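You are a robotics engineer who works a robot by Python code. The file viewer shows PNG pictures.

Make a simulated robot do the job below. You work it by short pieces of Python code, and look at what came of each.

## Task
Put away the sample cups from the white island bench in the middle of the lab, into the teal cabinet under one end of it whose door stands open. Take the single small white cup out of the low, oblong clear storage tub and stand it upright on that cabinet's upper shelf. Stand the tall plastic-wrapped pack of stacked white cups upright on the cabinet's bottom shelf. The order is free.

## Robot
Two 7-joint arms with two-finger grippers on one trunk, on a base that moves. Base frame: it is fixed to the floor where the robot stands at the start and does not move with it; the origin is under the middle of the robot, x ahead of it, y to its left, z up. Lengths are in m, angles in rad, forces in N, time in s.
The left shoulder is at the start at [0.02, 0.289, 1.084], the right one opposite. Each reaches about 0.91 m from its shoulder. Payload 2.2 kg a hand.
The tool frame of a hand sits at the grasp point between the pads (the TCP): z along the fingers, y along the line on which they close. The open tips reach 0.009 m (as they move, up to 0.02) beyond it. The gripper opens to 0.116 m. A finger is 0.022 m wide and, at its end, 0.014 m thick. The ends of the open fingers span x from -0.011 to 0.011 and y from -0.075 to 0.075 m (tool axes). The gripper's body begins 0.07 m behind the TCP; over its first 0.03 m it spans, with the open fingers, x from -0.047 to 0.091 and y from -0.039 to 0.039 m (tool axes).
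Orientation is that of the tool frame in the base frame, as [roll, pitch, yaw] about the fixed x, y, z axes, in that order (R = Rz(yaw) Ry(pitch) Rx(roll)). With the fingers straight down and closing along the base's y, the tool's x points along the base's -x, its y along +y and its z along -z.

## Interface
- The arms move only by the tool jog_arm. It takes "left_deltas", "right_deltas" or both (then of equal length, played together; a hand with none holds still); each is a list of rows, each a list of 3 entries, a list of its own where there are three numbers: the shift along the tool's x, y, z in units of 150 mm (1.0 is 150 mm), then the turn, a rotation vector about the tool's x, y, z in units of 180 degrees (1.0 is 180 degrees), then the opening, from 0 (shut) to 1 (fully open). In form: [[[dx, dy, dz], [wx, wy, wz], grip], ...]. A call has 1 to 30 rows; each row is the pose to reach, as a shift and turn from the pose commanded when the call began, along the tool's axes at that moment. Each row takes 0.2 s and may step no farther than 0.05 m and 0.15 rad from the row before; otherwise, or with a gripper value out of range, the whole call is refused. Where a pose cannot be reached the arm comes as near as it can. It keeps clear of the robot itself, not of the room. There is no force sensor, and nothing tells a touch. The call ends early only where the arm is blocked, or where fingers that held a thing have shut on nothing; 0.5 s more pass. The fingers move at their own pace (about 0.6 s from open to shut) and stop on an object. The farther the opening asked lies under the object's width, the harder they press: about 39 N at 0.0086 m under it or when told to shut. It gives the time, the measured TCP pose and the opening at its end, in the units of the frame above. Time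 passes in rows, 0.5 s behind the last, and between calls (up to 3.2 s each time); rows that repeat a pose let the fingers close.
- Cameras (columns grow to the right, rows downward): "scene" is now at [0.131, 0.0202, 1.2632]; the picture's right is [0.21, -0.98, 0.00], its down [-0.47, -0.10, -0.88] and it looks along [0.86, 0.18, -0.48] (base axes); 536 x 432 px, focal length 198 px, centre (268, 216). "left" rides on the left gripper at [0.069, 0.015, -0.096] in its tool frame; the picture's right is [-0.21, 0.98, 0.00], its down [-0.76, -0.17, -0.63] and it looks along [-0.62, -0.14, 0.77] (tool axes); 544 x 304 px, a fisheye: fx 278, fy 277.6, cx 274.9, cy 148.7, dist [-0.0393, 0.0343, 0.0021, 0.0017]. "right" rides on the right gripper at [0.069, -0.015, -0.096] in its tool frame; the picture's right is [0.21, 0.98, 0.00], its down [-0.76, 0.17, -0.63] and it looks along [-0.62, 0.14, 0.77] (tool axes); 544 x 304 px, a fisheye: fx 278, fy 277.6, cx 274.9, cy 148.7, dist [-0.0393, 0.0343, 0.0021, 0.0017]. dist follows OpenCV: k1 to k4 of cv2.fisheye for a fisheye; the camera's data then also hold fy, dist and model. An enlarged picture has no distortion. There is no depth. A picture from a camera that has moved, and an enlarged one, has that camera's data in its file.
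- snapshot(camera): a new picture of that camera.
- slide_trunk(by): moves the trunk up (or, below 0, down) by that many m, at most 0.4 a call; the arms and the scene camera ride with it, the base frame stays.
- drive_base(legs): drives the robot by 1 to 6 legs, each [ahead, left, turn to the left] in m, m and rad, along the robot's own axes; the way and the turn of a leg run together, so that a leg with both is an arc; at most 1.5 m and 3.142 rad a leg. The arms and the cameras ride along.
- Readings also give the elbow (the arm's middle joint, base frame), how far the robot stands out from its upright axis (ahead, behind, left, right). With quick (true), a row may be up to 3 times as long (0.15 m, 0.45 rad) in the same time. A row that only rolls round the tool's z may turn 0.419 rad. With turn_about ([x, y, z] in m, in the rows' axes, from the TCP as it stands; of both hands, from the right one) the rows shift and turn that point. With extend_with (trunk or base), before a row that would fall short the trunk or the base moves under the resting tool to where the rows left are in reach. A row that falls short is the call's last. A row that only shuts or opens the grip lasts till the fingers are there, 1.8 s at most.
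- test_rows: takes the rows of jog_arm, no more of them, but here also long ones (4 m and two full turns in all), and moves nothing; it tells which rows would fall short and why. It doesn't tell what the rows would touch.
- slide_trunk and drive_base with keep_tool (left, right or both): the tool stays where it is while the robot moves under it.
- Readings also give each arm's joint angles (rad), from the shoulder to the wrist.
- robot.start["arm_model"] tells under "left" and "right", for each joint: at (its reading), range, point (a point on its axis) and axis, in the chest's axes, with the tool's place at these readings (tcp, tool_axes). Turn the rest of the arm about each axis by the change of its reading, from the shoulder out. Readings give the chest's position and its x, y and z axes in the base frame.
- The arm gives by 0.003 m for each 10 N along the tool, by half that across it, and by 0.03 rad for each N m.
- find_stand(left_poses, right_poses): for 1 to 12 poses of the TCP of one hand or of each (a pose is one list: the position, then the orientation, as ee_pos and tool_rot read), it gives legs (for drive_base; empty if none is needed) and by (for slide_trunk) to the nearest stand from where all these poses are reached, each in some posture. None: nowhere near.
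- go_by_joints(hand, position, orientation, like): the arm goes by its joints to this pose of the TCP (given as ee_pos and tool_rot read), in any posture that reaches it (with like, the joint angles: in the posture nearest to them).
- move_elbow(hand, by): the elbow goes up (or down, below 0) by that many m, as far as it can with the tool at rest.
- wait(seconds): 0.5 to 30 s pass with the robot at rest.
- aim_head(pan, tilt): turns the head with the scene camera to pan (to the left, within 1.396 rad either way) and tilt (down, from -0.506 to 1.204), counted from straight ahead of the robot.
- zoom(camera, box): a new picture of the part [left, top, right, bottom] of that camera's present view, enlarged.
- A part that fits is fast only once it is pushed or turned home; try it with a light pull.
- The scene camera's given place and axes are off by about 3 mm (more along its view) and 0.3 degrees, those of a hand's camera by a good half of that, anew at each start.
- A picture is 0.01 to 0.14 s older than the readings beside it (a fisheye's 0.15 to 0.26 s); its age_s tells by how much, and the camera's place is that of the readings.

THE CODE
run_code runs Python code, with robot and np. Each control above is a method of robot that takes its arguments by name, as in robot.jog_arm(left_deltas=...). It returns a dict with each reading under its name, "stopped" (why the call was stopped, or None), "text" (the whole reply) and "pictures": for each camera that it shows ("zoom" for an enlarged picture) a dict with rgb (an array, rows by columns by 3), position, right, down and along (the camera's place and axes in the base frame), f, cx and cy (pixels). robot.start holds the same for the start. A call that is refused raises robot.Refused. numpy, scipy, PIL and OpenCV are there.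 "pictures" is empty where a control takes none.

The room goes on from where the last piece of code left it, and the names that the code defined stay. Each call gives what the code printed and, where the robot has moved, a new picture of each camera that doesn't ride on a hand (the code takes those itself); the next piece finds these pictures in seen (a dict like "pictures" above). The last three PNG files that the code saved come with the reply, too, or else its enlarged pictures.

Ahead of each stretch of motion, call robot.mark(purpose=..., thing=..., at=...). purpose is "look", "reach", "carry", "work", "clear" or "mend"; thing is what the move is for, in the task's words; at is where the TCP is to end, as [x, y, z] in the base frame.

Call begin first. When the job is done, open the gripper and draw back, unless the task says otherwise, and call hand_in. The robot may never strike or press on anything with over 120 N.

Request:
begin()

```text
The code runs in /workdir/runs/start0.
t: 0.0
left_ee_pos: [0.408, 0.3293, 1.1914]
left_tool_rot: [-3.14, -0.003, 3.141]
left_grip_width: 0.1145
left_joint angles: [2.967, -0.37, -0.496, 1.733, 0.412, -1.436, -0.524]
left_elbow: [0.1085, 0.1686, 1.4182]
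right_ee_pos: [0.4011, -0.0189, 1.2292]
right_tool_rot: [-3.138, -0.001, -3.141]
right_grip_width: 0.1147
right_joint angles: [2.89, -0.108, 0.674, 1.363, -0.075, -1.513, 0.681]
right_elbow: [0.1316, -0.2285, 1.4262]
trunk travel left (down, up): [-0.227, 0.263]
robot x, y, heading: [-0.0021, 0.0022, 0.0]
stands out: [0.462, 0.294, 0.405, 0.351]
chest position: [0.0038, -0.0002, 1.0819]
chest axes: [[1.0, 0.0, -0.0028], [0.0, 1.0, -0.0008], [0.0028, 0.0008, 1.0]]
head pan, tilt: [0.211, 0.496]
at 0 s; pictures: scene
```

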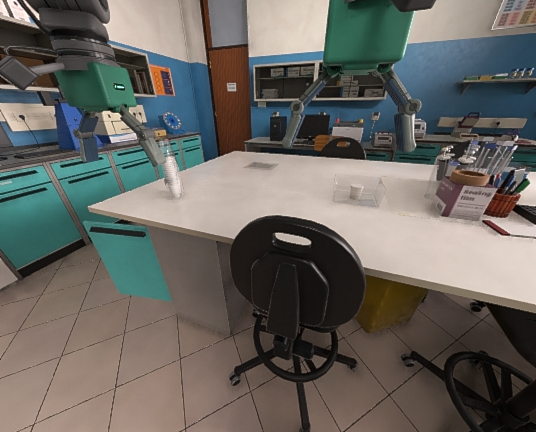

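```python
import json
print({k:v for k,v in robot.start.items() if k not in('pictures','text')})
p=robot.start['pictures']['scene']
print({k:v for k,v in p.items() if k!='rgb'})
from PIL import Image
Image.fromarray(p['rgb']).resize((1608,1296),Image.LANCZOS).save('s0.png')
z1=robot.zoom(camera='scene',box=[60,120,260,340])
z2=robot.zoom(camera='scene',box=[310,150,410,230])
Image.fromarray(z1['pictures']['zoom']['rgb']).save('z1.png')
Image.fromarray(z2['pictures']['zoom']['rgb']).save('z2.png')
print({k:v for k,v in z1['pictures']['zoom'].items() if k!='rgb'}, z1['pictures']['zoom']['rgb'].shape)
```

```text
{'stopped': None, 't': 0.0, 'left_ee_pos': [0.408, 0.3293, 1.1914], 'left_tool_rot': [-3.14, -0.003, 3.141], 'left_grip_width': 0.1145, 'left_joint angles': [2.967, -0.37, -0.496, 1.733, 0.412, -1.436, -0.524], 'left_elbow': [0.1085, 0.1686, 1.4182], 'right_ee_pos': [0.4011, -0.0189, 1.2292], 'right_tool_rot': [-3.138, -0.001, -3.141], 'right_grip_width': 0.1147, 'right_joint angles': [2.89, -0.108, 0.674, 1.363, -0.075, -1.513, 0.681], 'right_elbow': [0.1316, -0.2285, 1.4262], 'trunk travel left (down, up)': [-0.227, 0.263], 'robot x, y, heading': [-0.0021, 0.0022, 0.0], 'stands out': [0.462, 0.294, 0.405, 0.351], 'chest position': [0.0038, -0.0002, 1.0819], 'chest axes': [[1.0, 0.0, -0.0028], [0.0, 1.0, -0.0008], [0.0028, 0.0008, 1.0]], 'head pan, tilt': [0.211, 0.496], 'arm_model': {'left': {'at': [2.96654, -0.36984, -0.49567, 1.73364, 0.4119, -1.43571, -0.52447], 'range': [[-1.15192, 2.96706], [-0.40143, 2.56563], [-2.56563, 2.56563], [0.03491, 2.51327], [-2.86234, 2.86234], [-2.00713, 2.00713], [-3.00197, 3.00197]], 'point': [[0.0169, 0.2147, 0.0013], [0.0169, 0.2877, 0.0013], [0.0344, 0.2481, 0.1016], [0.1031, 0.1697, 0.3362], [0.2049, 0.2141, 0.3506], [0.401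, 0.3275, 0.3209], [0.4012, 0.3276, 0.2659]], 'axis': [[0.0, -1.0, -0.0008], [-0.9852, -0.0001, 0.1714], [-0.1598, 0.3622, -0.9183], [-0.4141, 0.8198, 0.3954], [-0.8583, -0.4963, 0.1302], [0.5008, -0.8656, 0.0017], [-0.0048, -0.0008, 1.0]], 'slides': [False, False, False, False, False, False, False], 'tcp': [0.402, 0.3277, 0.1133], 'tool_axes': [[-1.0, -0.0001, -0.0048], [-0.0001, 1.0, 0.0008], [0.0048, 0.0008, -1.0]]}, 'right': {'at': [2.88957, -0.10751, 0.673, 1.36363, -0.07557, -1.5132, 0.68085], 'range': [[-1.15192, 2.96706], [-0.40143, 2.56563], [-2.56563, 2.56563], [0.03491, 2.51327], [-2.86234, 2.86234], [-2.00713, 2.00713], [-3.00197, 3.00197]], 'point': [[0.0169, -0.2165, 0.0009], [0.0169, -0.2895, 0.0008], [0.0437, -0.2779, 0.1061], [0.1293, -0.2314, 0.3436], [0.2155, -0.1645, 0.369], [0.3928, -0.0209, 0.3568], [0.393, -0.0208, 0.3018]], 'axis': [[0.0, -1.0, -0.0008], [0.9691, 0.0002, -0.2466], [0.2451, 0.1065, 0.9636], [-0.6247, 0.7774, 0.073], [0.7759, 0.6286, -0.0534], [0.6295, -0.777, 0.0024], [0.0047, 0.0007, -1.0]], 'slides': [False, False, False, False, False, False, False], 'tcp': [0.3938, -0.0207, 0.1492], 'tool_axes': [[-1.0, 0.0, -0.0047], [0.0, 1.0, 0.0007], [0.0047, 0.0007, -1.0]]}}}
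{'position': array([0.131 , 0.0202, 1.2632]), 'right': array([ 2.103e-01, -9.776e-01,  2.000e-04]), 'down': array([-0.4669, -0.1006, -0.8786]), 'along': array([ 0.8589,  0.1846, -0.4776]), 'f': 197.8, 'cx': 268.0, 'cy': 216.0, 'age_s': 0.046}
{'position': array([0.131 , 0.0202, 1.2632]), 'right': array([ 2.103e-01, -9.776e-01,  2.000e-04]), 'down': array([-0.4669, -0.1006, -0.8786]), 'along': array([ 0.8589,  0.1846, -0.4776]), 'f': 388.5, 'cx': 480.1, 'cy': 188.5, 'age_s': 0.046} (432, 536, 3)
at 0 s; pictures: s0.png, z1.png, z2.png
```

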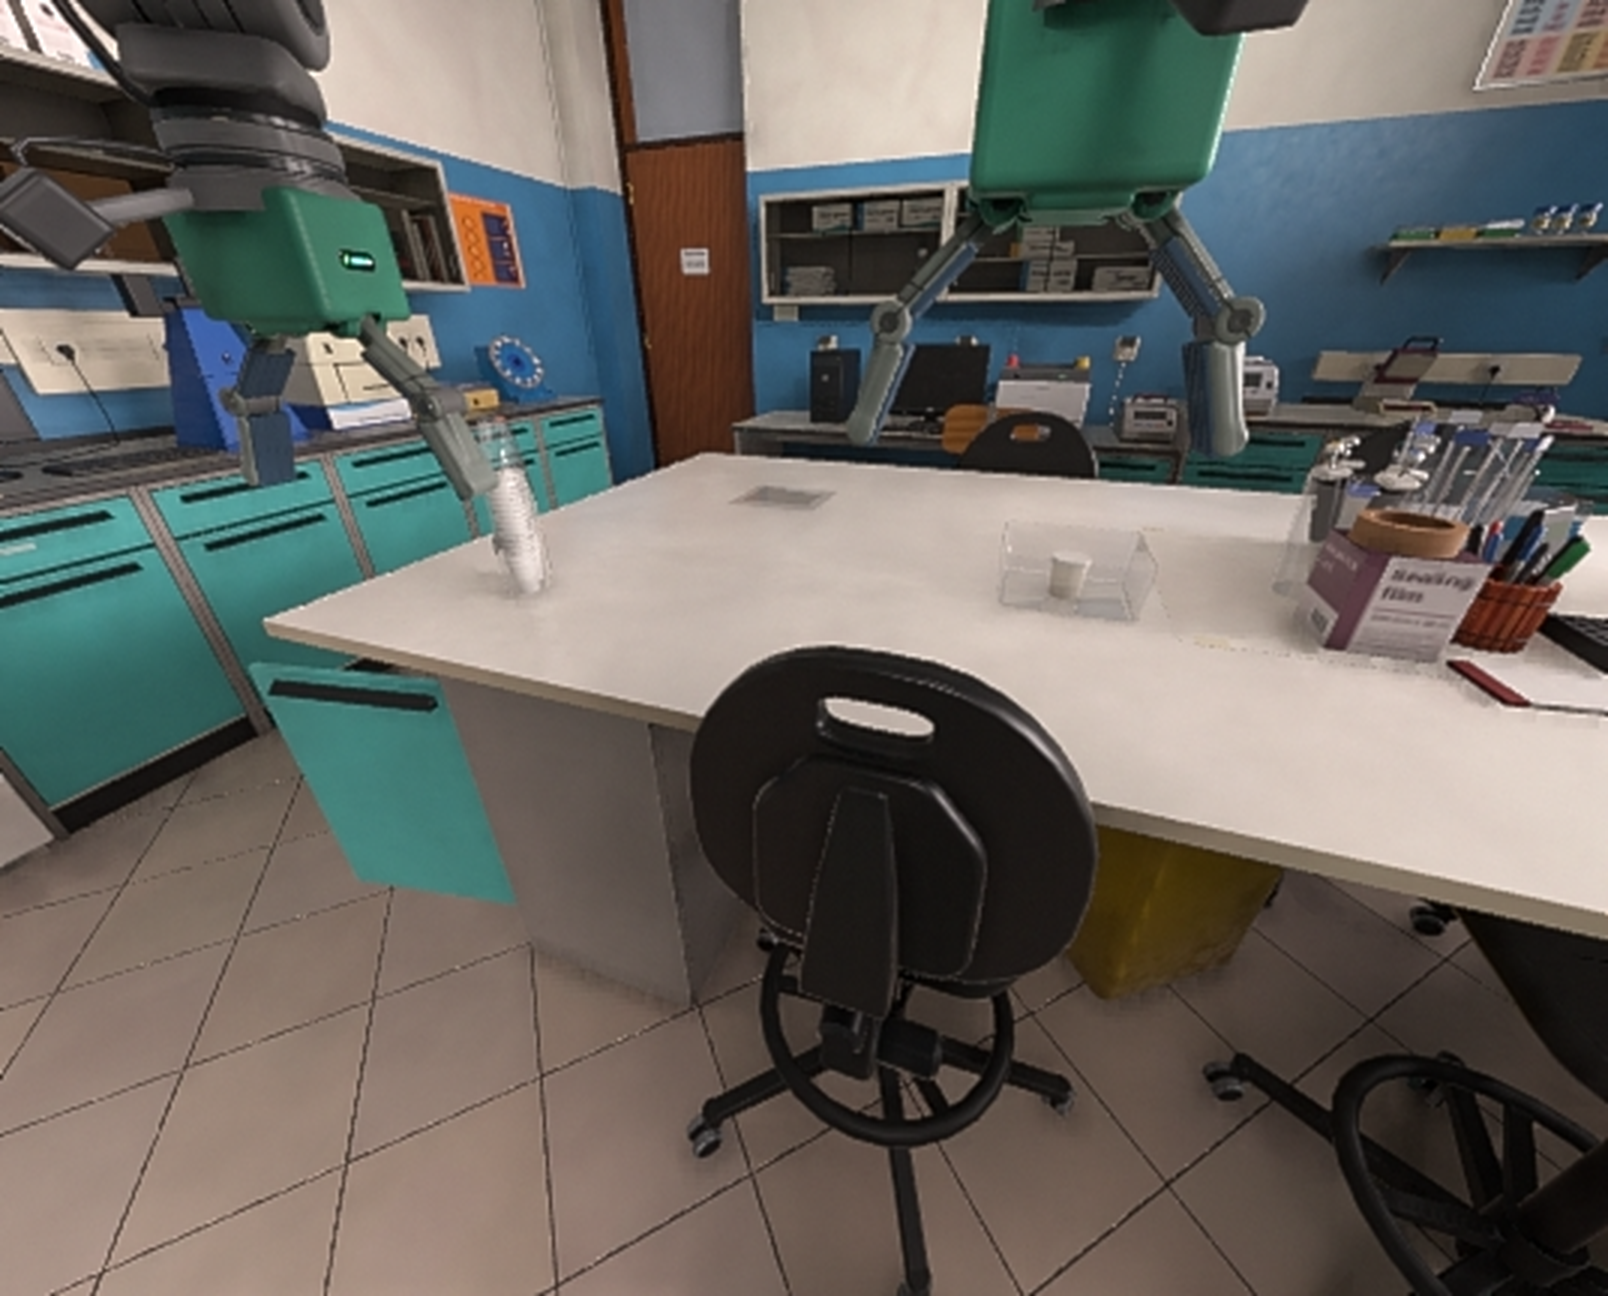

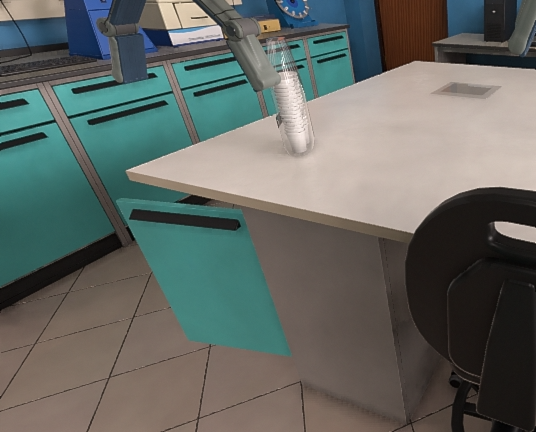

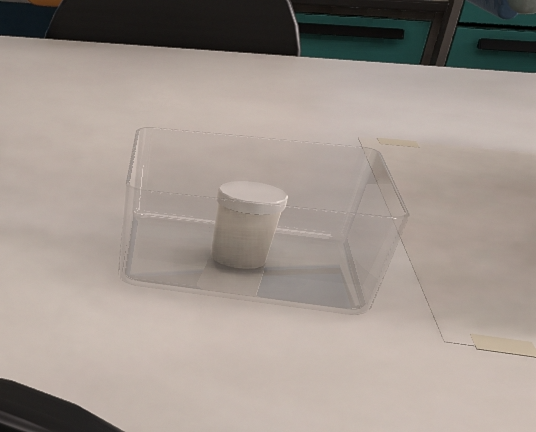

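```python
import cv2
from scipy.spatial.transform import Rotation as Rot
def ray(p,u,v):
    if p.get('dist') is not None and 'fish' in str(p.get('model','')):
        K=np.array([[p['f'],0,p['cx']],[0,p['fy'],p['cy']],[0,0,1.]])
        x,y=cv2.fisheye.undistortPoints(np.array([[[u,v]]],float),K,np.array(p['dist'],float))[0,0]
    else:
        x=(u-p['cx'])/p['f']; y=(v-p['cy'])/p.get('fy',p['f'])
    d=np.array(p['along'])+x*np.array(p['right'])+y*np.array(p['down'])
    return np.array(p['position']),d/np.linalg.norm(d)
def onz(p,u,v,z):
    o,d=ray(p,u,v); return o+d*(z-o[2])/d[2]
def proj(p,P):
    d=np.array(P,float)-p['position']; c=np.array([d@p['right'],d@p['down'],d@p['along']])
    if p.get('dist') is not None and 'fish' in str(p.get('model','')):
        K=np.array([[p['f'],0,p['cx']],[0,p['fy'],p['cy']],[0,0,1.]])
        r=np.hypot(c[0],c[1]); th=np.arctan2(r,c[2]); k=p['dist']
        td=th*(1+k[0]*th**2+k[1]*th**4+k[2]*th**6+k[3]*th**8)
        return np.array([K[0,0]*td*c[0]/max(r,1e-9)+K[0,2],K[1,1]*td*c[1]/max(r,1e-9)+K[1,2]])
    return np.array([p['f']*c[0]/c[2]+p['cx'],p.get('fy',p['f'])*c[1]/c[2]+p['cy']])
def tri(rs):
    A=np.zeros((3,3));b=np.zeros(3)
    for o,d in rs:
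        M=np.eye(3)-np.outer(d,d);A+=M;b+=M@o
    P=np.linalg.solve(A,b)
    return P,[float(np.linalg.norm(np.cross(P-o,d))) for o,d in rs]
def save(p,name,s=2):
    im=Image.fromarray(p['rgb']); im.resize((im.width*s,im.height*s),Image.LANCZOS).save(name)
np.set_printoptions(precision=4,suppress=True)
S0=robot.start['pictures']['scene']
for n,(u,v) in dict(cab_fl=(532,950),cab_br=(690,1010),c1=(705,1150),c2=(1060,1112),c3=(912,1296),c4=(770,950),lc1=(60,835),lc2=(260,735),bin=(1105,1000),ch2=(1222,1098)).items():
    print(n,onz(S0,u/3,v/3,0))
for z in (0.8,0.85,0.9):
  print(z)
  for n,(u,v) in dict(corner=(265,620),edge=(700,715),edger=(1608,910),far=(715,453),pack=(530,592),cup=(1064,595)).items():
    print(' ',n,onz(S0,u/3,v/3,z))
L0=robot.snapshot(camera='left')['pictures']['left'];R0=robot.snapshot(camera='right')['pictures']['right']
print({k:v for k,v in L0.items() if k!='rgb'})
save(L0,'l.png');save(R0,'r.png')
```

```text
cab_fl [0.8479 0.8145 0.    ]
cab_br [0.7961 0.4078 0.    ]
c1 [ 0.5747  0.2919 -0.    ]
c2 [ 0.7651 -0.3224  0.    ]
c3 [ 0.4715 -0.0705  0.    ]
c4 [0.9632 0.2789 0.    ]
lc1 [0.881  2.3276 0.    ]
lc2 [1.3756 2.2402 0.    ]
bin [ 1.002 -0.449  0.   ]
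ch2 [ 0.8522 -0.6207  0.    ]
0.8
  corner [0.8634 1.1639 0.8   ]
  edge [0.7488 0.2969 0.8   ]
  edger [ 0.633  -0.6138  0.8   ]
  far [2.5359 0.9134 0.8   ]
  pack [1.0765 0.7776 0.8   ]
  cup [ 1.2834 -0.2523  0.8   ]
0.85
  corner [0.7843 1.0404 0.85  ]
  edge [0.6821 0.267  0.85  ]
  edger [ 0.5788 -0.5454  0.85  ]
  far [2.2763 0.817  0.85  ]
  pack [0.9745 0.6958 0.85  ]
  cup [ 1.159  -0.2229  0.85  ]
0.9
  corner [0.7053 0.917  0.9   ]
  edge [0.6154 0.2372 0.9   ]
  edger [ 0.5246 -0.477   0.9   ]
  far [2.0167 0.7206 0.9   ]
  pack [0.8724 0.6141 0.9   ]
  cup [ 1.0346 -0.1935  0.9   ]
{'position': array([0.3391, 0.3443, 1.2883]), 'right': array([ 0.2142,  0.9768, -0.0004]), 'down': array([ 0.7571, -0.1657,  0.632 ]), 'along': array([ 0.6172, -0.1357, -0.775 ]), 'f': 278.0, 'cx': 274.9, 'cy': 148.7, 'fy': 277.6, 'dist': array([-0.0393,  0.0343,  0.0021,  0.0017]), 'model': 'fisheye', 'age_s': 0.183}
at 0 s; pictures: l.png, r.png
```

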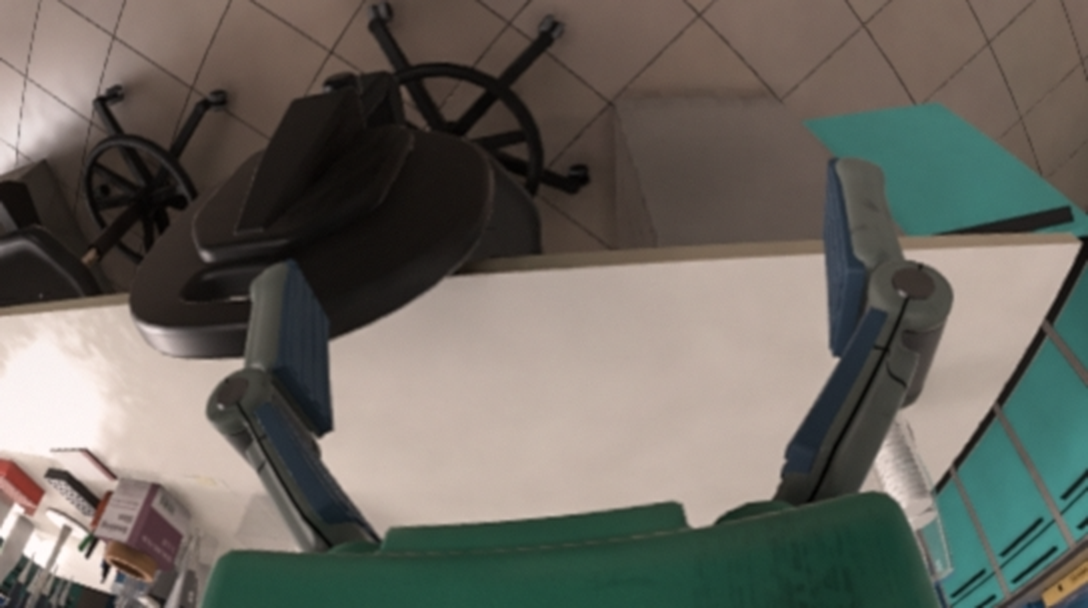

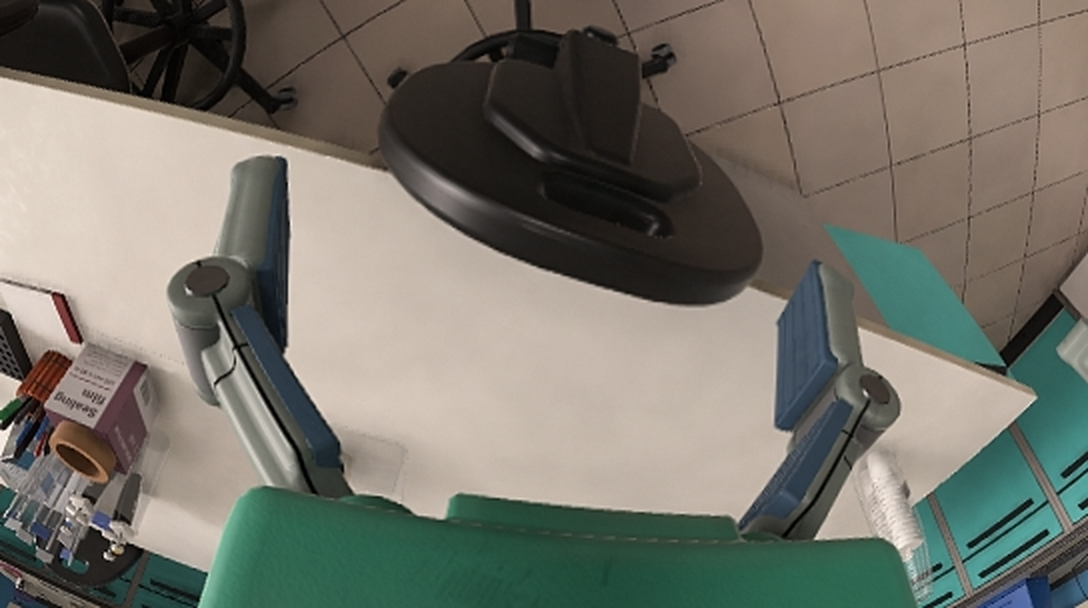

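```python
def T(*a): 
    P,e=tri([ray(p,u/s,v/s) for p,u,v,s in a]); return P,np.round(e,4)
print('corner',T((S0,265,620,3),(L0,1081,239,2),(R0,1037,397,2)))
print('door bottom hinge',T((S0,514,905,3),(L0,804,122,2),(R0,825,226,2)))
print('door bottom out',T((S0,360,880,3),(L0,938,102,2),(R0,920,250,2)))
print('door top out',T((S0,249,665,3),(R0,1004,366,2)))
print('cab floor',T((S0,530,945,3),(L0,783,99,2),(R0,803,196,2)))
print('pack bottom',T((S0,530,592,3),(R0,875,455,2)))
print('pack top',T((S0,507,468,3),(R0,908,545,2),(L0,922,515,2)))
print('chair hole',T((S0,878,718,3),(R0,608,205,2),(L0,225,285,2)))
z=robot.zoom(camera='scene',box=[135,130,215,210]);Zp=z['pictures']['zoom'];save(Zp,'z1.png')
z=robot.zoom(camera='scene',box=[325,165,395,215]);Zc=z['pictures']['zoom'];save(Zc,'z2.png')
```

```text
corner (array([0.7048, 0.9215, 0.8987]), array([0.0028, 0.0059, 0.0037]))
door bottom hinge (array([0.8593, 0.8343, 0.1477]), array([0.0092, 0.0025, 0.0102]))
door bottom out (array([0.8544, 1.2455, 0.1219]), array([0.0047, 0.0032, 0.0064]))
door top out (array([0.7713, 1.0675, 0.7535]), array([0.0291, 0.0291]))
cab floor (array([ 0.8629,  0.8385, -0.0117]), array([0.0047, 0.0026, 0.0023]))
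pack bottom (array([0.8797, 0.6213, 0.8982]), array([0.0022, 0.0022]))
pack top (array([0.8878, 0.6252, 1.0756]), array([0.0109, 0.0101, 0.0067]))
chair hole (array([0.5114, 0.0457, 0.9918]), array([0.0046, 0.0021, 0.0031]))
at 0 s; pictures: z1.png, z2.png
```

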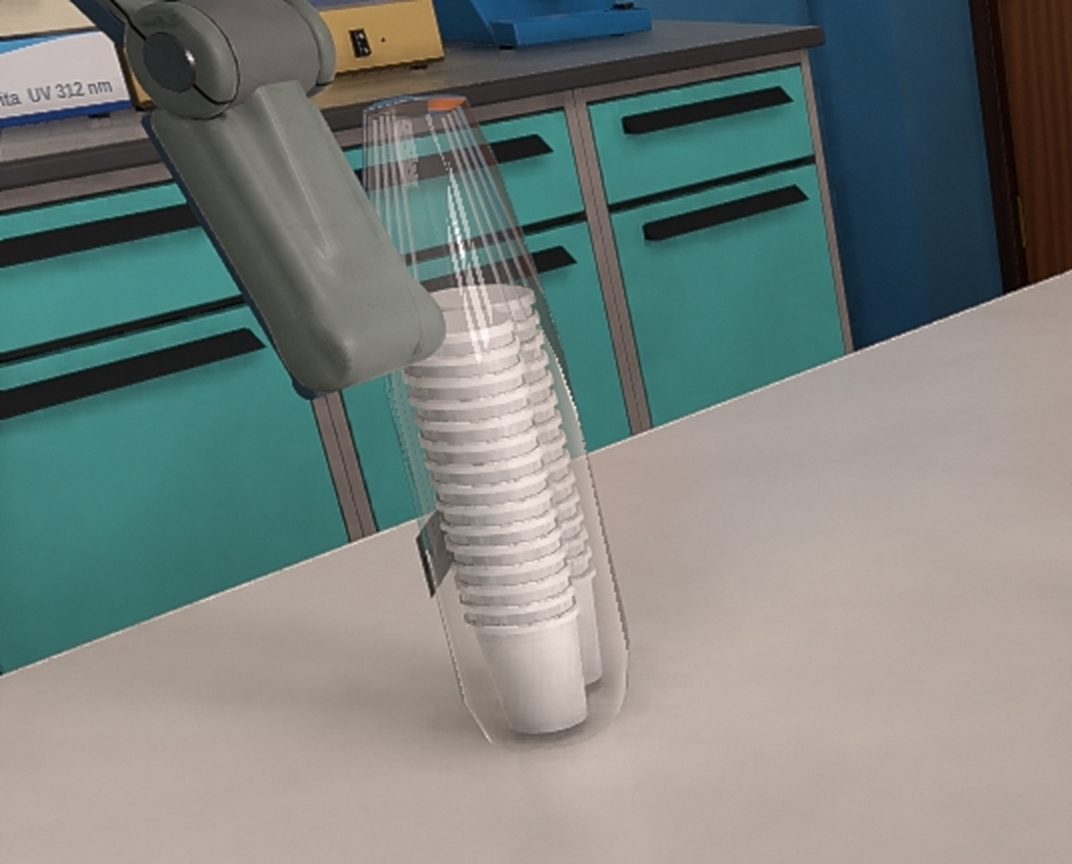

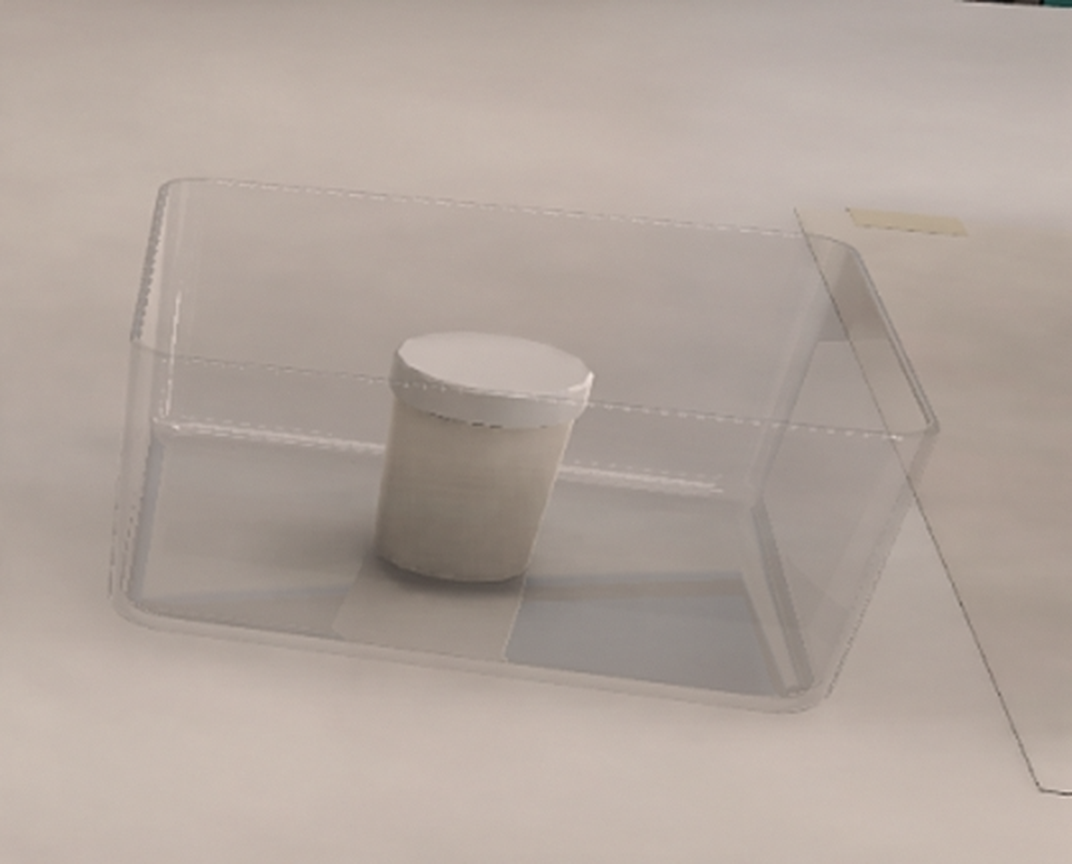

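```python
H=0.9
def overxy(p,u,v,xy):
    o,d=ray(p,u,v); t=((np.array(xy[:2])-o[:2])@d[:2])/(d[:2]@d[:2]); return o+t*d
for n,(u,v) in dict(fl=(115,615),fr=(815,710),bl=(155,430),br=(755,500),cupl=(376,550),cupr=(530,565),cupf=(450,582)).items():
    print(n,onz(Zc,u/2,v/2,H+0.002))
c=(onz(Zc,376/2,548/2,H+.003)+onz(Zc,531/2,562/2,H+.003))/2
print('cup',c,'top',overxy(Zc,494/2,364/2,c),overxy(Zc,392/2,360/2,c),overxy(Zc,594/2,376/2,c))
print('tub rim',overxy(Zc,133/2,340/2,onz(Zc,115/2,612/2,H)),overxy(Zc,935/2,432/2,onz(Zc,820/2,705/2,H)),overxy(Zc,165/2,182/2,onz(Zc,155/2,430/2,H)))
for n,(u,v) in dict(l=(507,720),r=(588,712),f=(548,733),r2=(602,676),wl=(490,742),wr=(622,710)).items():
    print(n,onz(Zp,u/2,v/2,H+0.003))
pc=onz(Zp,556/2,700/2,H);print(pc)
for n,(u,v) in dict(top=(415,103),st=(480,300),rim=(525,610)).items(): print(n,overxy(Zp,u/2,v/2,pc))
print('chair top',overxy(S0,860/3,648/3,[0.53,0.045]), 'l',overxy(S0,692/3,790/3,[0.54,0.23]),'r',overxy(S0,1098/3,850/3,[0.5,-0.15]))
for yaw in (0,):
  for pitch in (0,-0.5,-0.8,-1.2):
    R=Rot.from_euler('z',yaw)*Rot.from_euler('y',pitch)*Rot.from_euler('xyz',[np.pi,0,np.pi])
    print(pitch,R.as_matrix()[:,2],robot.find_stand(right_poses=[[1.035,-0.195,0.94]+list(R.as_euler('xyz'))])['text'])
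```

```text
fl [ 0.9668 -0.0903  0.902 ]
fr [ 0.9426 -0.2704  0.902 ]
bl [ 1.1222 -0.1135  0.902 ]
br [ 1.0988 -0.2918  0.902 ]
cupl [ 1.0323 -0.1704  0.902 ]
cupr [ 1.0301 -0.2136  0.902 ]
cupf [ 1.0119 -0.1883  0.902 ]
cup [ 1.0307 -0.1919  0.903 ] top [ 1.0308 -0.1912  0.9629] [ 1.0363 -0.1645  0.9602] [ 1.024  -0.2169  0.9636]
tub rim [ 0.9746 -0.0837  0.9815] [ 0.9481 -0.2811  0.9803] [ 1.1289 -0.1045  0.9829]
l [0.869  0.6336 0.903 ]
r [0.8843 0.6048 0.903 ]
f [0.8602 0.6078 0.903 ]
r2 [0.923  0.6234 0.903 ]
wl [0.8465 0.6258 0.903 ]
wr [0.8894 0.5917 0.903 ]
[0.8998 0.6316 0.9   ]
top [0.8998 0.6316 1.1488]
st [0.904  0.6263 1.0733]
rim [0.8975 0.6346 0.9426]
chair top [0.5282 0.0619 1.0473] l [0.5441 0.2217 0.8616] r [ 0.506  -0.1356  0.9011]
0 [ 0.  0. -1.] legs: [[0.225, 0.0, 0.0], [0.0, 0.0, 1.047]]
by: 0.0
-0.5 [ 0.4794  0.     -0.8776] legs: [[0.3, -0.075, 0.0], [0.0, 0.0, 0.262]]
by: 0.0
-0.8 [ 0.7174  0.     -0.6967] legs: [[0.3, 0.0, 0.0]]
by: 0.0
-1.2 [ 0.932   0.     -0.3624] legs: [[0.3, 0.0, 0.0]]
by: 0.0
at 0 s; pictures: scene
```

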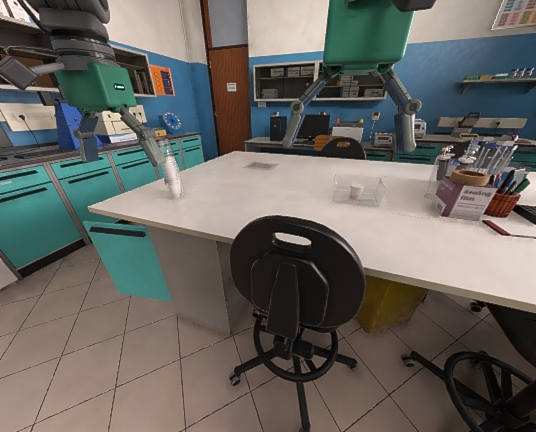

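```python
print('ch2 caster',T((S0,1222,1085,3),(R0,287,99,2)))
for n,(u,v) in dict(a=(112,95),b=(217,100),c=(380,14),d=(552,27),e=(578,177)).items(): print(n,onz(L0,u/2,v/2,0.03))
for n,(u,v) in dict(a=(397,77),b=(664,57)).items(): print(n,onz(R0,u/2,v/2,0.03))
print('ch2 ring centre',onz(L0,140/2,195/2,0.3),onz(R0,180/2,30/2,0.3),onz(S0,1510/3,1240/3,0.3))
print('bar bottom',T((S0,848,1010,3),(R0,598,42,2),(L0,375,85,2)))
print('bar top',T((S0,865,792,3),(R0,605,158,2),(L0,250,230,2)))
print('knob',T((S0,845,1070,3),(R0,600,30,2)))
AM=robot.start['arm_model']
def fk(side,q,full=False):
    m=AM[side]; R=np.eye(3); t=np.zeros(3); pts=[];axs=[]
    for i in range(7):
        a=np.array(m['axis'][i]);a=a/np.linalg.norm(a);p=np.array(m['point'][i])
        pts.append(R@p+t);axs.append(R@a)
        Ri=Rot.from_rotvec(a*(q[i]-m['at'][i])).as_matrix()
        t=t+R@(p-Ri@p); R=R@Ri
    P=R@np.array(m['tcp'])+t; Rt=R@np.array(m['tool_axes']).T
    return (P,Rt,np.array(pts),np.array(axs)) if full else (P,Rt)
for s in ('left','right'):
    P,Rt,pts,axs=fk(s,np.zeros(7),True); print(s,P,Rt,pts,axs,sep='\n')
    print(fk(s,[0,0,0,1.57,0,0,0]))
```

```text
ch2 caster (array([ 0.865 , -0.6201,  0.0185]), array([0.0004, 0.0004]))
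a [ 0.3431 -0.9386  0.03  ]
b [ 0.4984 -0.5876  0.03  ]
c [ 0.4454 -0.0748  0.03  ]
d [0.5807 0.2957 0.03  ]
e [0.9733 0.2774 0.03  ]
a [ 0.7665 -0.3194  0.03  ]
b [0.5855 0.2984 0.03  ]
ch2 ring centre [ 0.5951 -0.7394  0.3   ] [ 0.6115 -0.7602  0.3   ] [ 0.5887 -0.7473  0.3   ]
bar bottom (array([0.4899, 0.0638, 0.6079]), array([0.0223, 0.0147, 0.0157]))
bar top (array([0.5008, 0.0481, 0.9288]), array([0.0014, 0.0014, 0.0017]))
knob (array([0.4576, 0.0535, 0.6027]), array([0.0063, 0.0063]))
left
[ 0.0195  0.2884 -0.9062]
[[-1.     -0.0001  0.0028]
 [-0.0001  1.      0.0008]
 [-0.0028  0.0008 -1.    ]]
[[ 0.0169  0.2147  0.0013]
 [ 0.0169  0.2877  0.0014]
 [ 0.0172  0.2878 -0.1078]
 [-0.0134  0.288  -0.3627]
 [ 0.0182  0.288  -0.4702]
 [ 0.0189  0.2882 -0.6986]
 [ 0.019   0.2883 -0.7536]]
[[ 0.     -1.     -0.0008]
 [ 1.      0.      0.0028]
 [-0.0028 -0.0008  1.    ]
 [ 0.      1.      0.0008]
 [-0.0028 -0.0008  1.    ]
 [-0.     -1.     -0.0008]
 [-0.0028 -0.0008  1.    ]]
(array([-0.5569,  0.288 , -0.396 ]), array([[-0.0036,  0.    , -1.    ],
       [-0.0009,  1.    ,  0.    ],
       [ 1.    ,  0.0009, -0.0036]]))
right
[ 0.0196 -0.2888 -0.9068]
[[-1.     -0.      0.0028]
 [-0.      1.      0.0007]
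 [-0.0028  0.0007 -1.    ]]
[[ 0.0169 -0.2165  0.0009]
 [ 0.0169 -0.2895  0.0009]
 [ 0.0172 -0.2895 -0.1084]
 [-0.0133 -0.2893 -0.3633]
 [ 0.0183 -0.2892 -0.4708]
 [ 0.019  -0.289  -0.6992]
 [ 0.0191 -0.2889 -0.7542]]
[[ 0.     -1.     -0.0008]
 [-1.      0.     -0.0028]
 [ 0.0029  0.0008 -1.    ]
 [-0.0001  1.      0.0007]
 [ 0.0029  0.0008 -1.    ]
 [ 0.0001 -1.     -0.0007]
 [ 0.0028  0.0007 -1.    ]]
(array([-0.5568, -0.2892, -0.3966]), array([[-0.0036, -0.0001, -1.    ],
       [-0.0007,  1.    , -0.0001],
       [ 1.    ,  0.0007, -0.0036]]))
at 0 s; pictures: none, as the robot has not moved
```

```python
print('door top',overxy(S0,249/3,665/3,[0.854,1.245]),overxy(S0,440/3,682/3,[0.86,0.835]))
from scipy.optimize import least_squares
def Rtool(yaw,pitch,top=True):
    z=np.array([np.cos(yaw)*np.cos(pitch),np.sin(yaw)*np.cos(pitch),-np.sin(pitch)])
    x=np.array([np.cos(yaw)*np.sin(pitch),np.sin(yaw)*np.sin(pitch),np.cos(pitch)])
    if not top:x=-x
    return np.c_[x,np.cross(z,x),z]
def Rz(a): return Rot.from_euler('z',a).as_matrix()
def ik(side,P,R,q0,w=1e-3):
    rg=np.array(AM[side]['range']); q0=np.clip(q0,rg[:,0]+1e-3,rg[:,1]-1e-3)
    def f(q):
        p,r=fk(side,q); return np.r_[p-P,0.3*Rot.from_matrix(r@R.T).as_rotvec(),w*(q-q0)]
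    def J(q):
        p,r,pts,axs=fk(side,q,True); return np.r_[np.cross(axs,p-pts).T,0.3*axs.T,w*np.eye(7)]
    s=least_squares(f,q0,J,bounds=(rg[:,0],rg[:,1]),max_nfev=60)
    return s.x,np.linalg.norm(s.fun[:6])
def tochest(stand,P,R):
    x,y,h,z=stand; C=Rz(h); return C.T@(np.array(P)-[x,y,z])-[0.005,0,0],C.T@R
rng=np.random.default_rng(0)
def study(side,stand,P,R,n=25,show=3):
    p,r=tochest(stand,P,R); rg=np.array(AM[side]['range']); out=[]
    for i in range(n):
        q,e=ik(side,p,r,rng.uniform(rg[:,0],rg[:,1]))
        if e<1e-3: out.append((min((q-rg[:,0]).min(),(rg[:,1]-q).min()),q))
    out.sort(key=lambda a:-a[0])
    for m,q in out[:show]:
        el=Rz(stand[2])@fk(side,q,True)[2][3]+[stand[0],stand[1],stand[3]]
        print('   ',round(m,2),np.round(q,2),'elbow',np.round(el,2))
    if not out: print('    none')
    return out
d=np.radians
CUP=np.array([1.031,-0.192,0.952])
for yaw in (-45,-10,30):
    print('L cup',yaw);study('left',(0.1,-0.33,d(-42),1.2),CUP,Rtool(d(yaw),d(55)))
    print('R cup',yaw);study('right',(0.06,-0.02,d(55),1.2),CUP,Rtool(d(yaw),d(55)))
for top in (True,False):
    print('R pack',top);study('right',(0.15,0.65,d(15),1.2),[0.89,0.625,1.03],Rtool(d(26),d(10),top))
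    print('R shelf',top);study('right',(0,0,0,0.86),[0.57,-0.24,0.29],Rtool(0,d(10),top))
print('L upper');study('left',(0,0,0,0.9),[0.6,-0.05,0.52],Rtool(d(0),d(55)))
```

```text
door top [0.8555 1.2441 0.7016] [0.8638 0.8316 0.7129]
L cup -45
    0.97 [ 1.99  0.6  -0.52  1.01  1.1  -0.74  1.62] elbow [ 0.66 -0.15  1.3 ]
    0.96 [ 2.01  0.63 -0.46  1.01  1.02 -0.71  1.65] elbow [ 0.66 -0.14  1.3 ]
    0.92 [ 1.92  0.52 -0.68  1.01 -1.81  0.84 -1.58] elbow [ 0.66 -0.18  1.28]
R cup -45
    0.96 [ 1.97  0.64 -0.66  1.   -0.22 -0.58 -1.98] elbow [ 0.65 -0.09  1.29]
    0.81 [ 2.16  1.   -0.04  1.   -1.3  -0.86 -1.53] elbow [ 0.66 -0.2   1.28]
    0.81 [2.16 1.04 0.04 1.   1.75 0.91 1.63] elbow [ 0.66 -0.21  1.28]
L cup -10
    1.18 [1.77 1.2  1.02 1.21 1.35 0.76 0.75] elbow [0.64 0.01 1.22]
    1.18 [1.75 1.21 1.05 1.21 1.34 0.77 0.74] elbow [0.64 0.01 1.21]
    1.17 [1.7  1.22 1.14 1.21 1.32 0.79 0.74] elbow [0.64 0.02 1.21]
R cup -10
    1.03 [1.88 1.53 1.01 1.22 1.14 0.96 1.04] elbow [ 0.63 -0.34  1.2 ]
    0.93 [ 1.9   0.52 -0.98  1.22 -1.75  0.47 -0.68] elbow [ 0.64 -0.05  1.28]
    0.85 [ 1.8   1.53  1.09  1.22 -2.01 -0.96 -2.11] elbow [ 0.63 -0.35  1.2 ]
L cup 30
    1.01 [ 1.96  0.84  0.45  1.06 -1.58 -0.9  -1.6 ] elbow [ 0.66 -0.1   1.27]
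    0.98 [ 1.86  0.94  0.73  1.06 -1.77 -1.02 -1.61] elbow [ 0.66 -0.07  1.25]
    0.95 [1.82 0.96 0.82 1.06 1.32 1.05 1.52] elbow [ 0.66 -0.07  1.24]
R cup 30
    0.95 [ 1.85  1.61  1.06  1.11  1.73  0.75 -0.11] elbow [ 0.61 -0.37  1.19]
    0.95 [ 1.98  1.62  0.95  1.11  1.72  0.76 -0.11] elbow [ 0.61 -0.37  1.19]
    0.81 [ 2.16  0.84 -0.79  1.11  1.2  -0.64  1.67] elbow [ 0.66 -0.17  1.31]
R pack True
    0.69 [ 1.08  0.72  1.88  1.72 -0.09  0.76  1.36] elbow [0.55 0.23 1.07]
    0.39 [ 0.87  0.64  2.18  1.72 -0.04  0.75  1.07] elbow [0.53 0.25 1.02]
    0.28 [ 0.8   0.6   2.28  1.72 -0.02  0.75  0.96] elbow [0.52 0.26 1.  ]
R shelf True
    0.63 [ 0.58  0.42  1.55  1.05 -1.06  1.    2.37] elbow [ 0.21 -0.41  0.57]
    0.43 [ 0.31  0.35  2.14  1.05  1.68 -0.73 -0.88] elbow [ 0.14 -0.39  0.53]
    0.42 [ 0.86  0.34  0.94  1.05 -0.67  1.22  2.58] elbow [ 0.27 -0.39  0.62]
R pack False
    0.8 [ 1.53  0.72  1.26  1.72 -0.16  0.81 -1.27] elbow [0.58 0.24 1.18]
    0.8 [ 1.66  0.68  1.07  1.72 -0.18  0.83 -1.12] elbow [0.59 0.25 1.21]
    0.8 [ 1.95  0.44  0.58  1.72 -0.19  0.9  -0.64] elbow [0.59 0.32 1.3 ]
R shelf False
    0.83 [ 0.59  0.42  1.53  1.05 -1.05  1.   -0.76] elbow [ 0.21 -0.41  0.57]
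    0.82 [ 0.62  0.42  1.47  1.05 -1.01  1.03 -0.75] elbow [ 0.21 -0.41  0.58]
    0.75 [ 0.84  0.35  0.98  1.05 -0.69  1.21 -0.57] elbow [ 0.27 -0.39  0.61]
L upper
    0.38 [ 1.29 -0.02  1.34  1.23 -2.41 -1.18 -1.61] elbow [0.36 0.25 0.79]
    0.37 [ 0.92 -0.04  1.9   1.23  0.29  1.38  1.17] elbow [0.31 0.25 0.69]
    0.34 [ 0.86 -0.06  2.    1.23  0.2   1.39  1.1 ] elbow [0.3  0.24 0.67]
at 0 s; pictures: none, as the robot has not moved
```

```python
from PIL import ImageDraw
def pose(r,side): return np.array(r[side+'_ee_pos']),Rot.from_euler('xyz',r[side+'_tool_rot']).as_matrix()
z=robot.zoom(camera='scene',box=[0,0,200,180]);Zg=z['pictures']['zoom']
P,R=pose(robot.start,'left')
def overlay(p,lines,name,s=2):
    im=Image.fromarray(p['rgb']); im=im.resize((im.width*s,im.height*s),Image.LANCZOS); D=ImageDraw.Draw(im)
    for L,c in lines:
        pts=[tuple(proj(p,x)*s) for x in L]
        if len(pts)==1: D.ellipse([pts[0][0]-3,pts[0][1]-3,pts[0][0]+3,pts[0][1]+3],outline=c)
        else: D.line(pts,fill=c,width=1)
    im.save(name)
L=[]
for zz,c in ((-0.07,'red'),(-0.1,'yellow'),(-0.15,'cyan')):
    L.append(([P+R@np.array([x,y,zz]) for x,y in ((-0.047,-0.039),(0.091,-0.039),(0.091,0.039),(-0.047,0.039),(-0.047,-0.039))],c))
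L.append(([P,P+R@np.array([0,0,-0.207])],'white'))
overlay(Zg,L,'z1.png')
```

```text
at 0 s; pictures: z1.png
```

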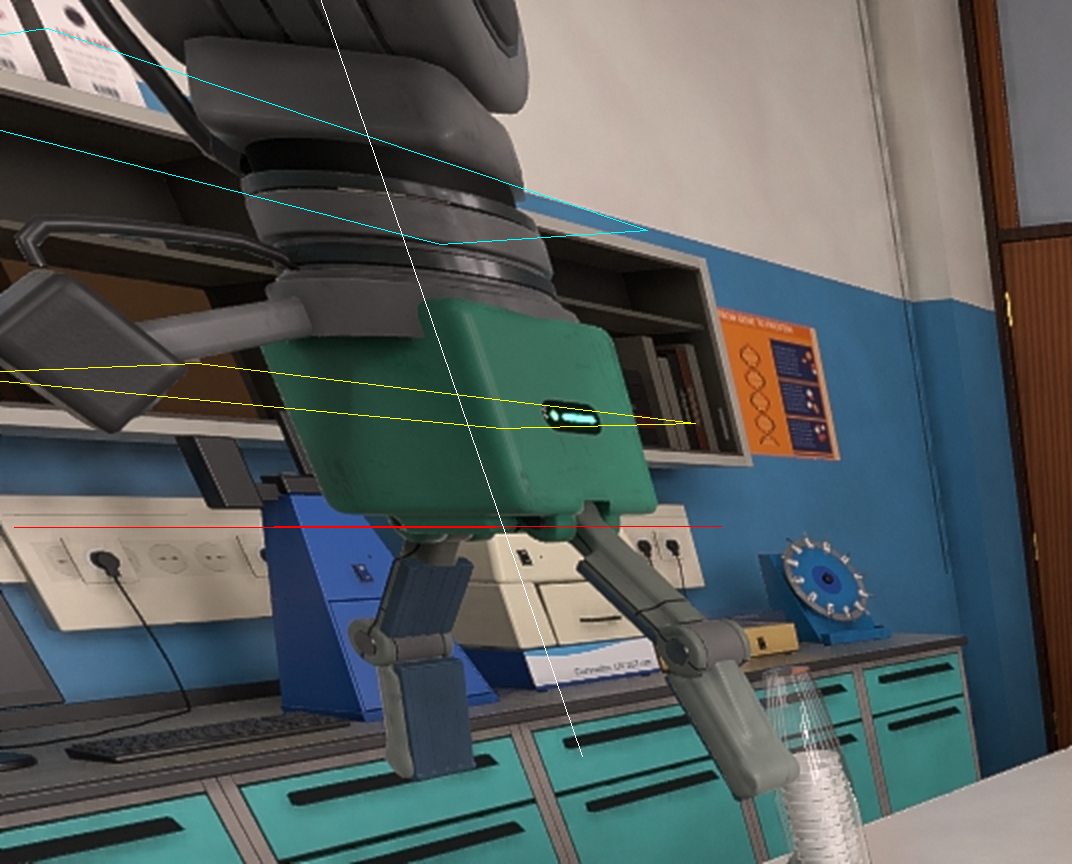

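```python
robot.mark(purpose='look',thing='floor between the chairs, by the clear storage tub',at=robot.start['left_ee_pos'])
r=robot.aim_head(pan=-0.9,tilt=0.95)
print(r['text'])
S1=robot.snapshot(camera='scene')['pictures']['scene'];save(S1,'s.png',3)
```

```text
t: 1.7
left_ee_pos: [0.4078, 0.3289, 1.1912]
left_tool_rot: [-3.14, -0.003, 3.141]
left_grip_width: 0.1145
left_joint angles: [2.967, -0.37, -0.496, 1.735, 0.412, -1.436, -0.524]
left_elbow: [0.1085, 0.1686, 1.4182]
right_ee_pos: [0.401, -0.0192, 1.2295]
right_tool_rot: [-3.138, -0.001, -3.141]
right_grip_width: 0.1147
right_joint angles: [2.889, -0.108, 0.672, 1.361, -0.075, -1.515, 0.681]
right_elbow: [0.1319, -0.2271, 1.4264]
trunk travel left (down, up): [-0.227, 0.263]
robot x, y, heading: [-0.0021, 0.0022, 0.0]
stands out: [0.462, 0.294, 0.405, 0.351]
chest position: [0.0038, -0.0003, 1.0819]
chest axes: [[1.0, 0.0, -0.0028], [0.0, 1.0, -0.0007], [0.0028, 0.0007, 1.0]]
head pan, tilt: [-0.899, 0.948]
at 2 s; pictures: scene, s.png
```

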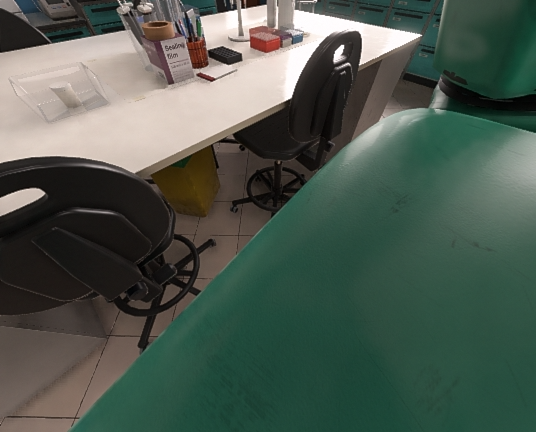

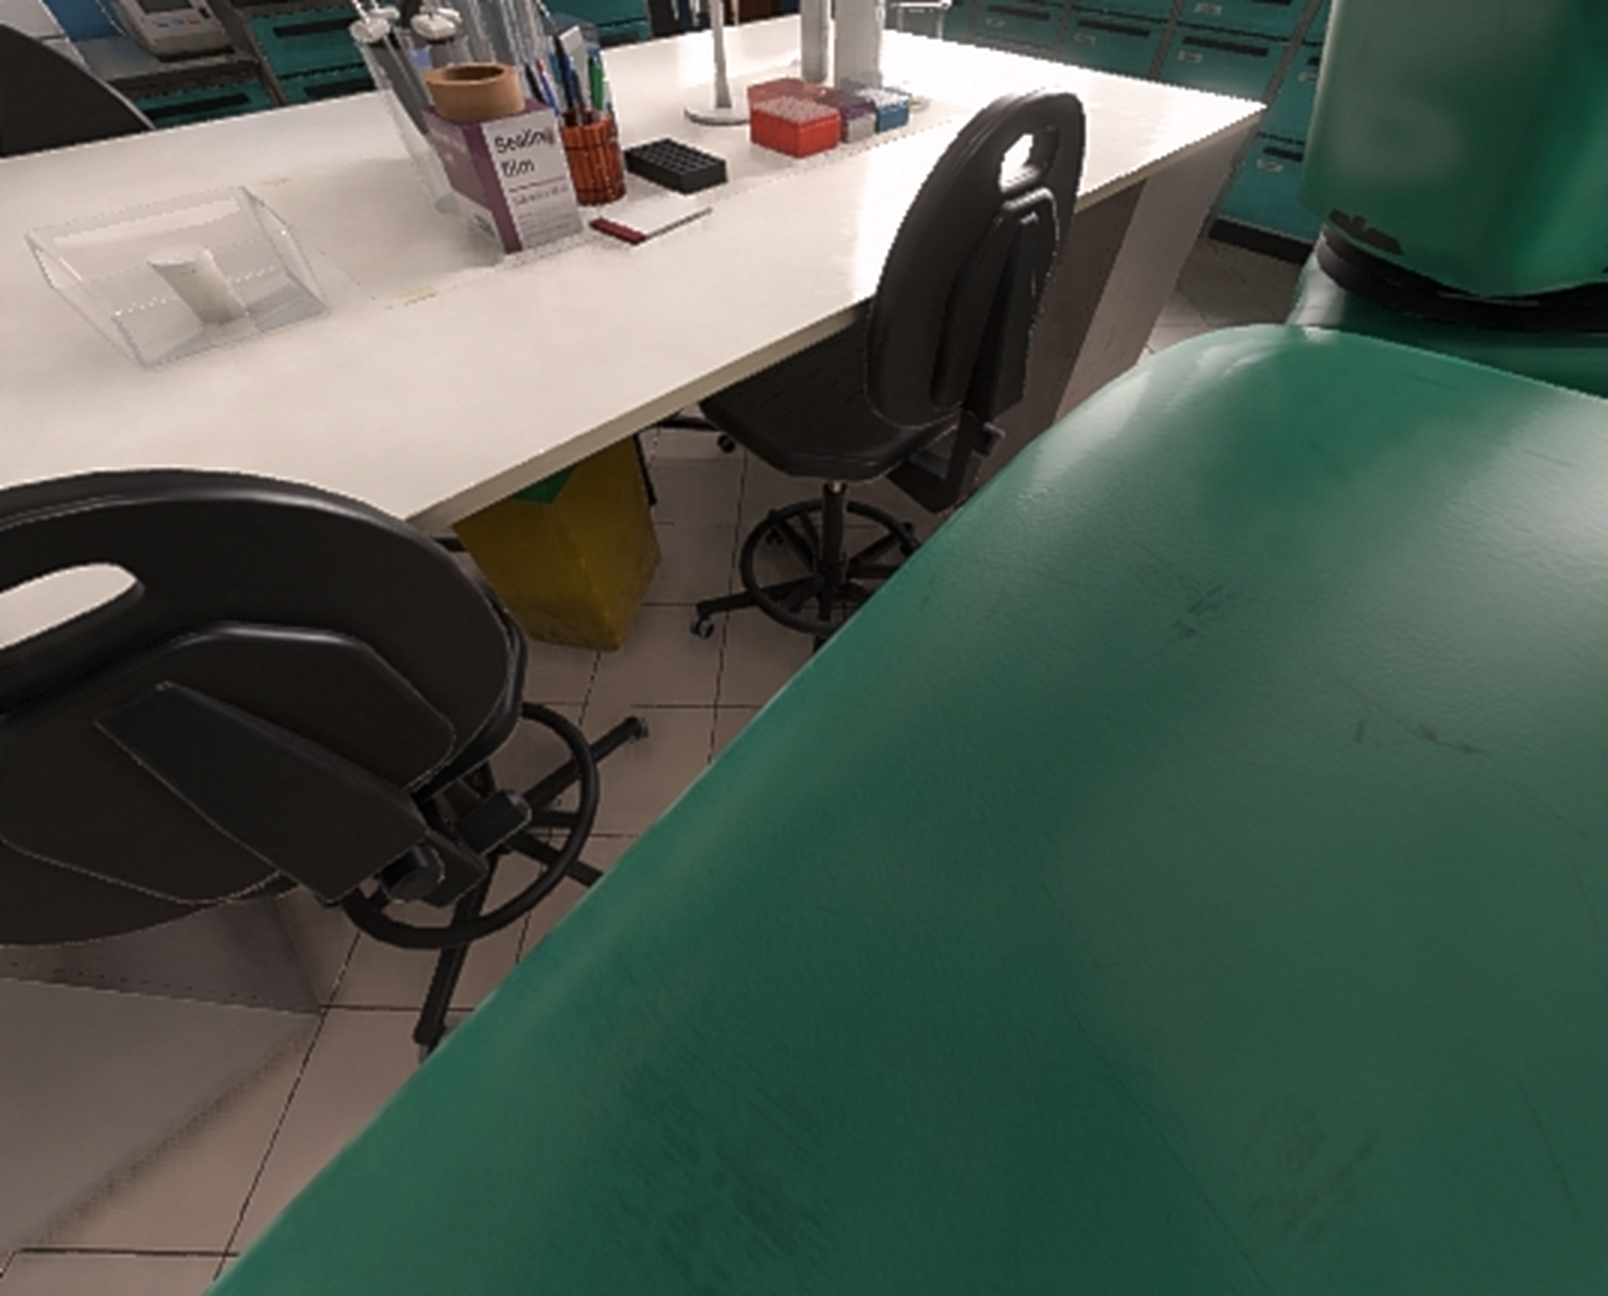

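```python
print('ch2 top',overxy(S1,1050/3,90/3,[0.42,-0.86]), 'cup',T((S0,1070,557,3),(S1,181,257,3)))
qL=np.array(r['left_joint angles']);qR=np.array(r['right_joint angles'])
st=(0.09,-0.29,d(-56),1.2)
Rc=Rtool(d(-60),d(47))
G=np.array([1.031,-0.192,0.955])-0.004*Rc[:,2]
PRE=G-0.10*Rc[:,2]+[0,0,0.03]
o=study('left',st,G,Rc,30,8)
def jpath(side,st,q0,q1,n=9):
    for s in np.linspace(0,1,n):
        p,R,pts,_=fk(side,q0+(q1-q0)*s,True); W=lambda x:np.round(Rz(st[2])@x+[st[0],st[1],st[3]],2)
        print(round(s,2),'tcp',W(p),'wrist',W(pts[5]),'elbow',W(pts[3]),'z',np.round(Rz(st[2])@R[:,2],2))
for seed in ([2.0,0.3,-0.6,1.0,0.9,-0.8,1.7],[2.0,0.3,-0.3,1.0,0.5,-0.8,2.0],[2.0,0.5,0.3,1.0,-0.3,-0.8,-2.5]):
    q,e=ik('left',*tochest(st,PRE,Rc),np.array(seed));print(q,e)
q,e=ik('left',*tochest(st,PRE,Rc),np.array([2.0,0.3,-0.6,1.0,0.9,-0.8,1.7]))
jpath('left',st,qL,q)
```

```text
ch2 top [ 0.4048 -0.866   1.0634] cup (array([ 1.0947, -0.2034,  0.9401]), array([0.0008, 0.0008]))
    0.9 [ 2.    0.78 -0.89  1.1  -1.59  1.11 -2.  ] elbow [ 0.69 -0.18  1.28]
    0.82 [ 1.09  1.61  1.72  1.1  -0.78 -0.73  2.19] elbow [0.65 0.05 1.2 ]
    0.8 [ 1.04  1.61  1.76  1.1  -0.78 -0.73  2.18] elbow [0.65 0.05 1.2 ]
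    0.79 [ 1.89  0.72 -0.98  1.1  -1.43  1.21 -1.99] elbow [ 0.69 -0.2   1.27]
    0.78 [ 1.79  1.62  1.07  1.1  -0.86 -0.76  2.22] elbow [0.65 0.05 1.19]
    0.76 [ 1.86  0.71 -1.01  1.1   1.76 -1.24  1.16] elbow [ 0.69 -0.21  1.26]
    0.75 [ 1.85  0.7  -1.02  1.1   1.77 -1.25  1.16] elbow [ 0.69 -0.21  1.26]
    0.75 [ 1.85  0.7  -1.02  1.1  -1.36  1.26 -1.98] elbow [ 0.69 -0.21  1.26]
[ 2.5927  0.8218 -1.0369  1.2719  1.0804 -1.0013  1.213 ] 6.479457642108718e-06
[ 2.8233  0.9181 -0.9585  1.272   0.7475 -0.85    1.3585] 1.0159178662768223e-05
[ 2.3866  0.7438 -1.1301  1.2726 -1.7984  1.1684 -2.0001] 1.4104340019986822e-05
0.0 tcp [ 0.59 -0.44  1.31] wrist [ 0.59 -0.44  1.52] elbow [ 0.29 -0.28  1.54] z [ 0. -0. -1.]
0.12 tcp [ 0.64 -0.44  1.31] wrist [ 0.65 -0.4   1.52] elbow [ 0.34 -0.26  1.55] z [-0.05 -0.18 -0.98]
0.25 tcp [ 0.7  -0.43  1.31] wrist [ 0.71 -0.36  1.5 ] elbow [ 0.4  -0.25  1.55] z [-0.07 -0.34 -0.94]
0.38 tcp [ 0.76 -0.41  1.29] wrist [ 0.77 -0.31  1.48] elbow [ 0.45 -0.23  1.54] z [-0.06 -0.47 -0.88]
0.5 tcp [ 0.82 -0.38  1.27] wrist [ 0.83 -0.26  1.44] elbow [ 0.5  -0.21  1.52] z [-0.02 -0.57 -0.82]
0.62 tcp [ 0.88 -0.33  1.23] wrist [ 0.87 -0.2   1.39] elbow [ 0.55 -0.18  1.5 ] z [ 0.06 -0.63 -0.77]
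0.75 tcp [ 0.93 -0.27  1.18] wrist [ 0.9  -0.14  1.33] elbow [ 0.59 -0.15  1.47] z [ 0.15 -0.66 -0.74]
0.88 tcp [ 0.97 -0.21  1.12] wrist [ 0.92 -0.07  1.27] elbow [ 0.62 -0.12  1.43] z [ 0.25 -0.64 -0.72]
1.0 tcp [ 0.99 -0.13  1.06] wrist [ 0.92 -0.    1.21] elbow [ 0.65 -0.09  1.39] z [ 0.34 -0.59 -0.73]
at 2 s; pictures: none, as the robot has not moved
```

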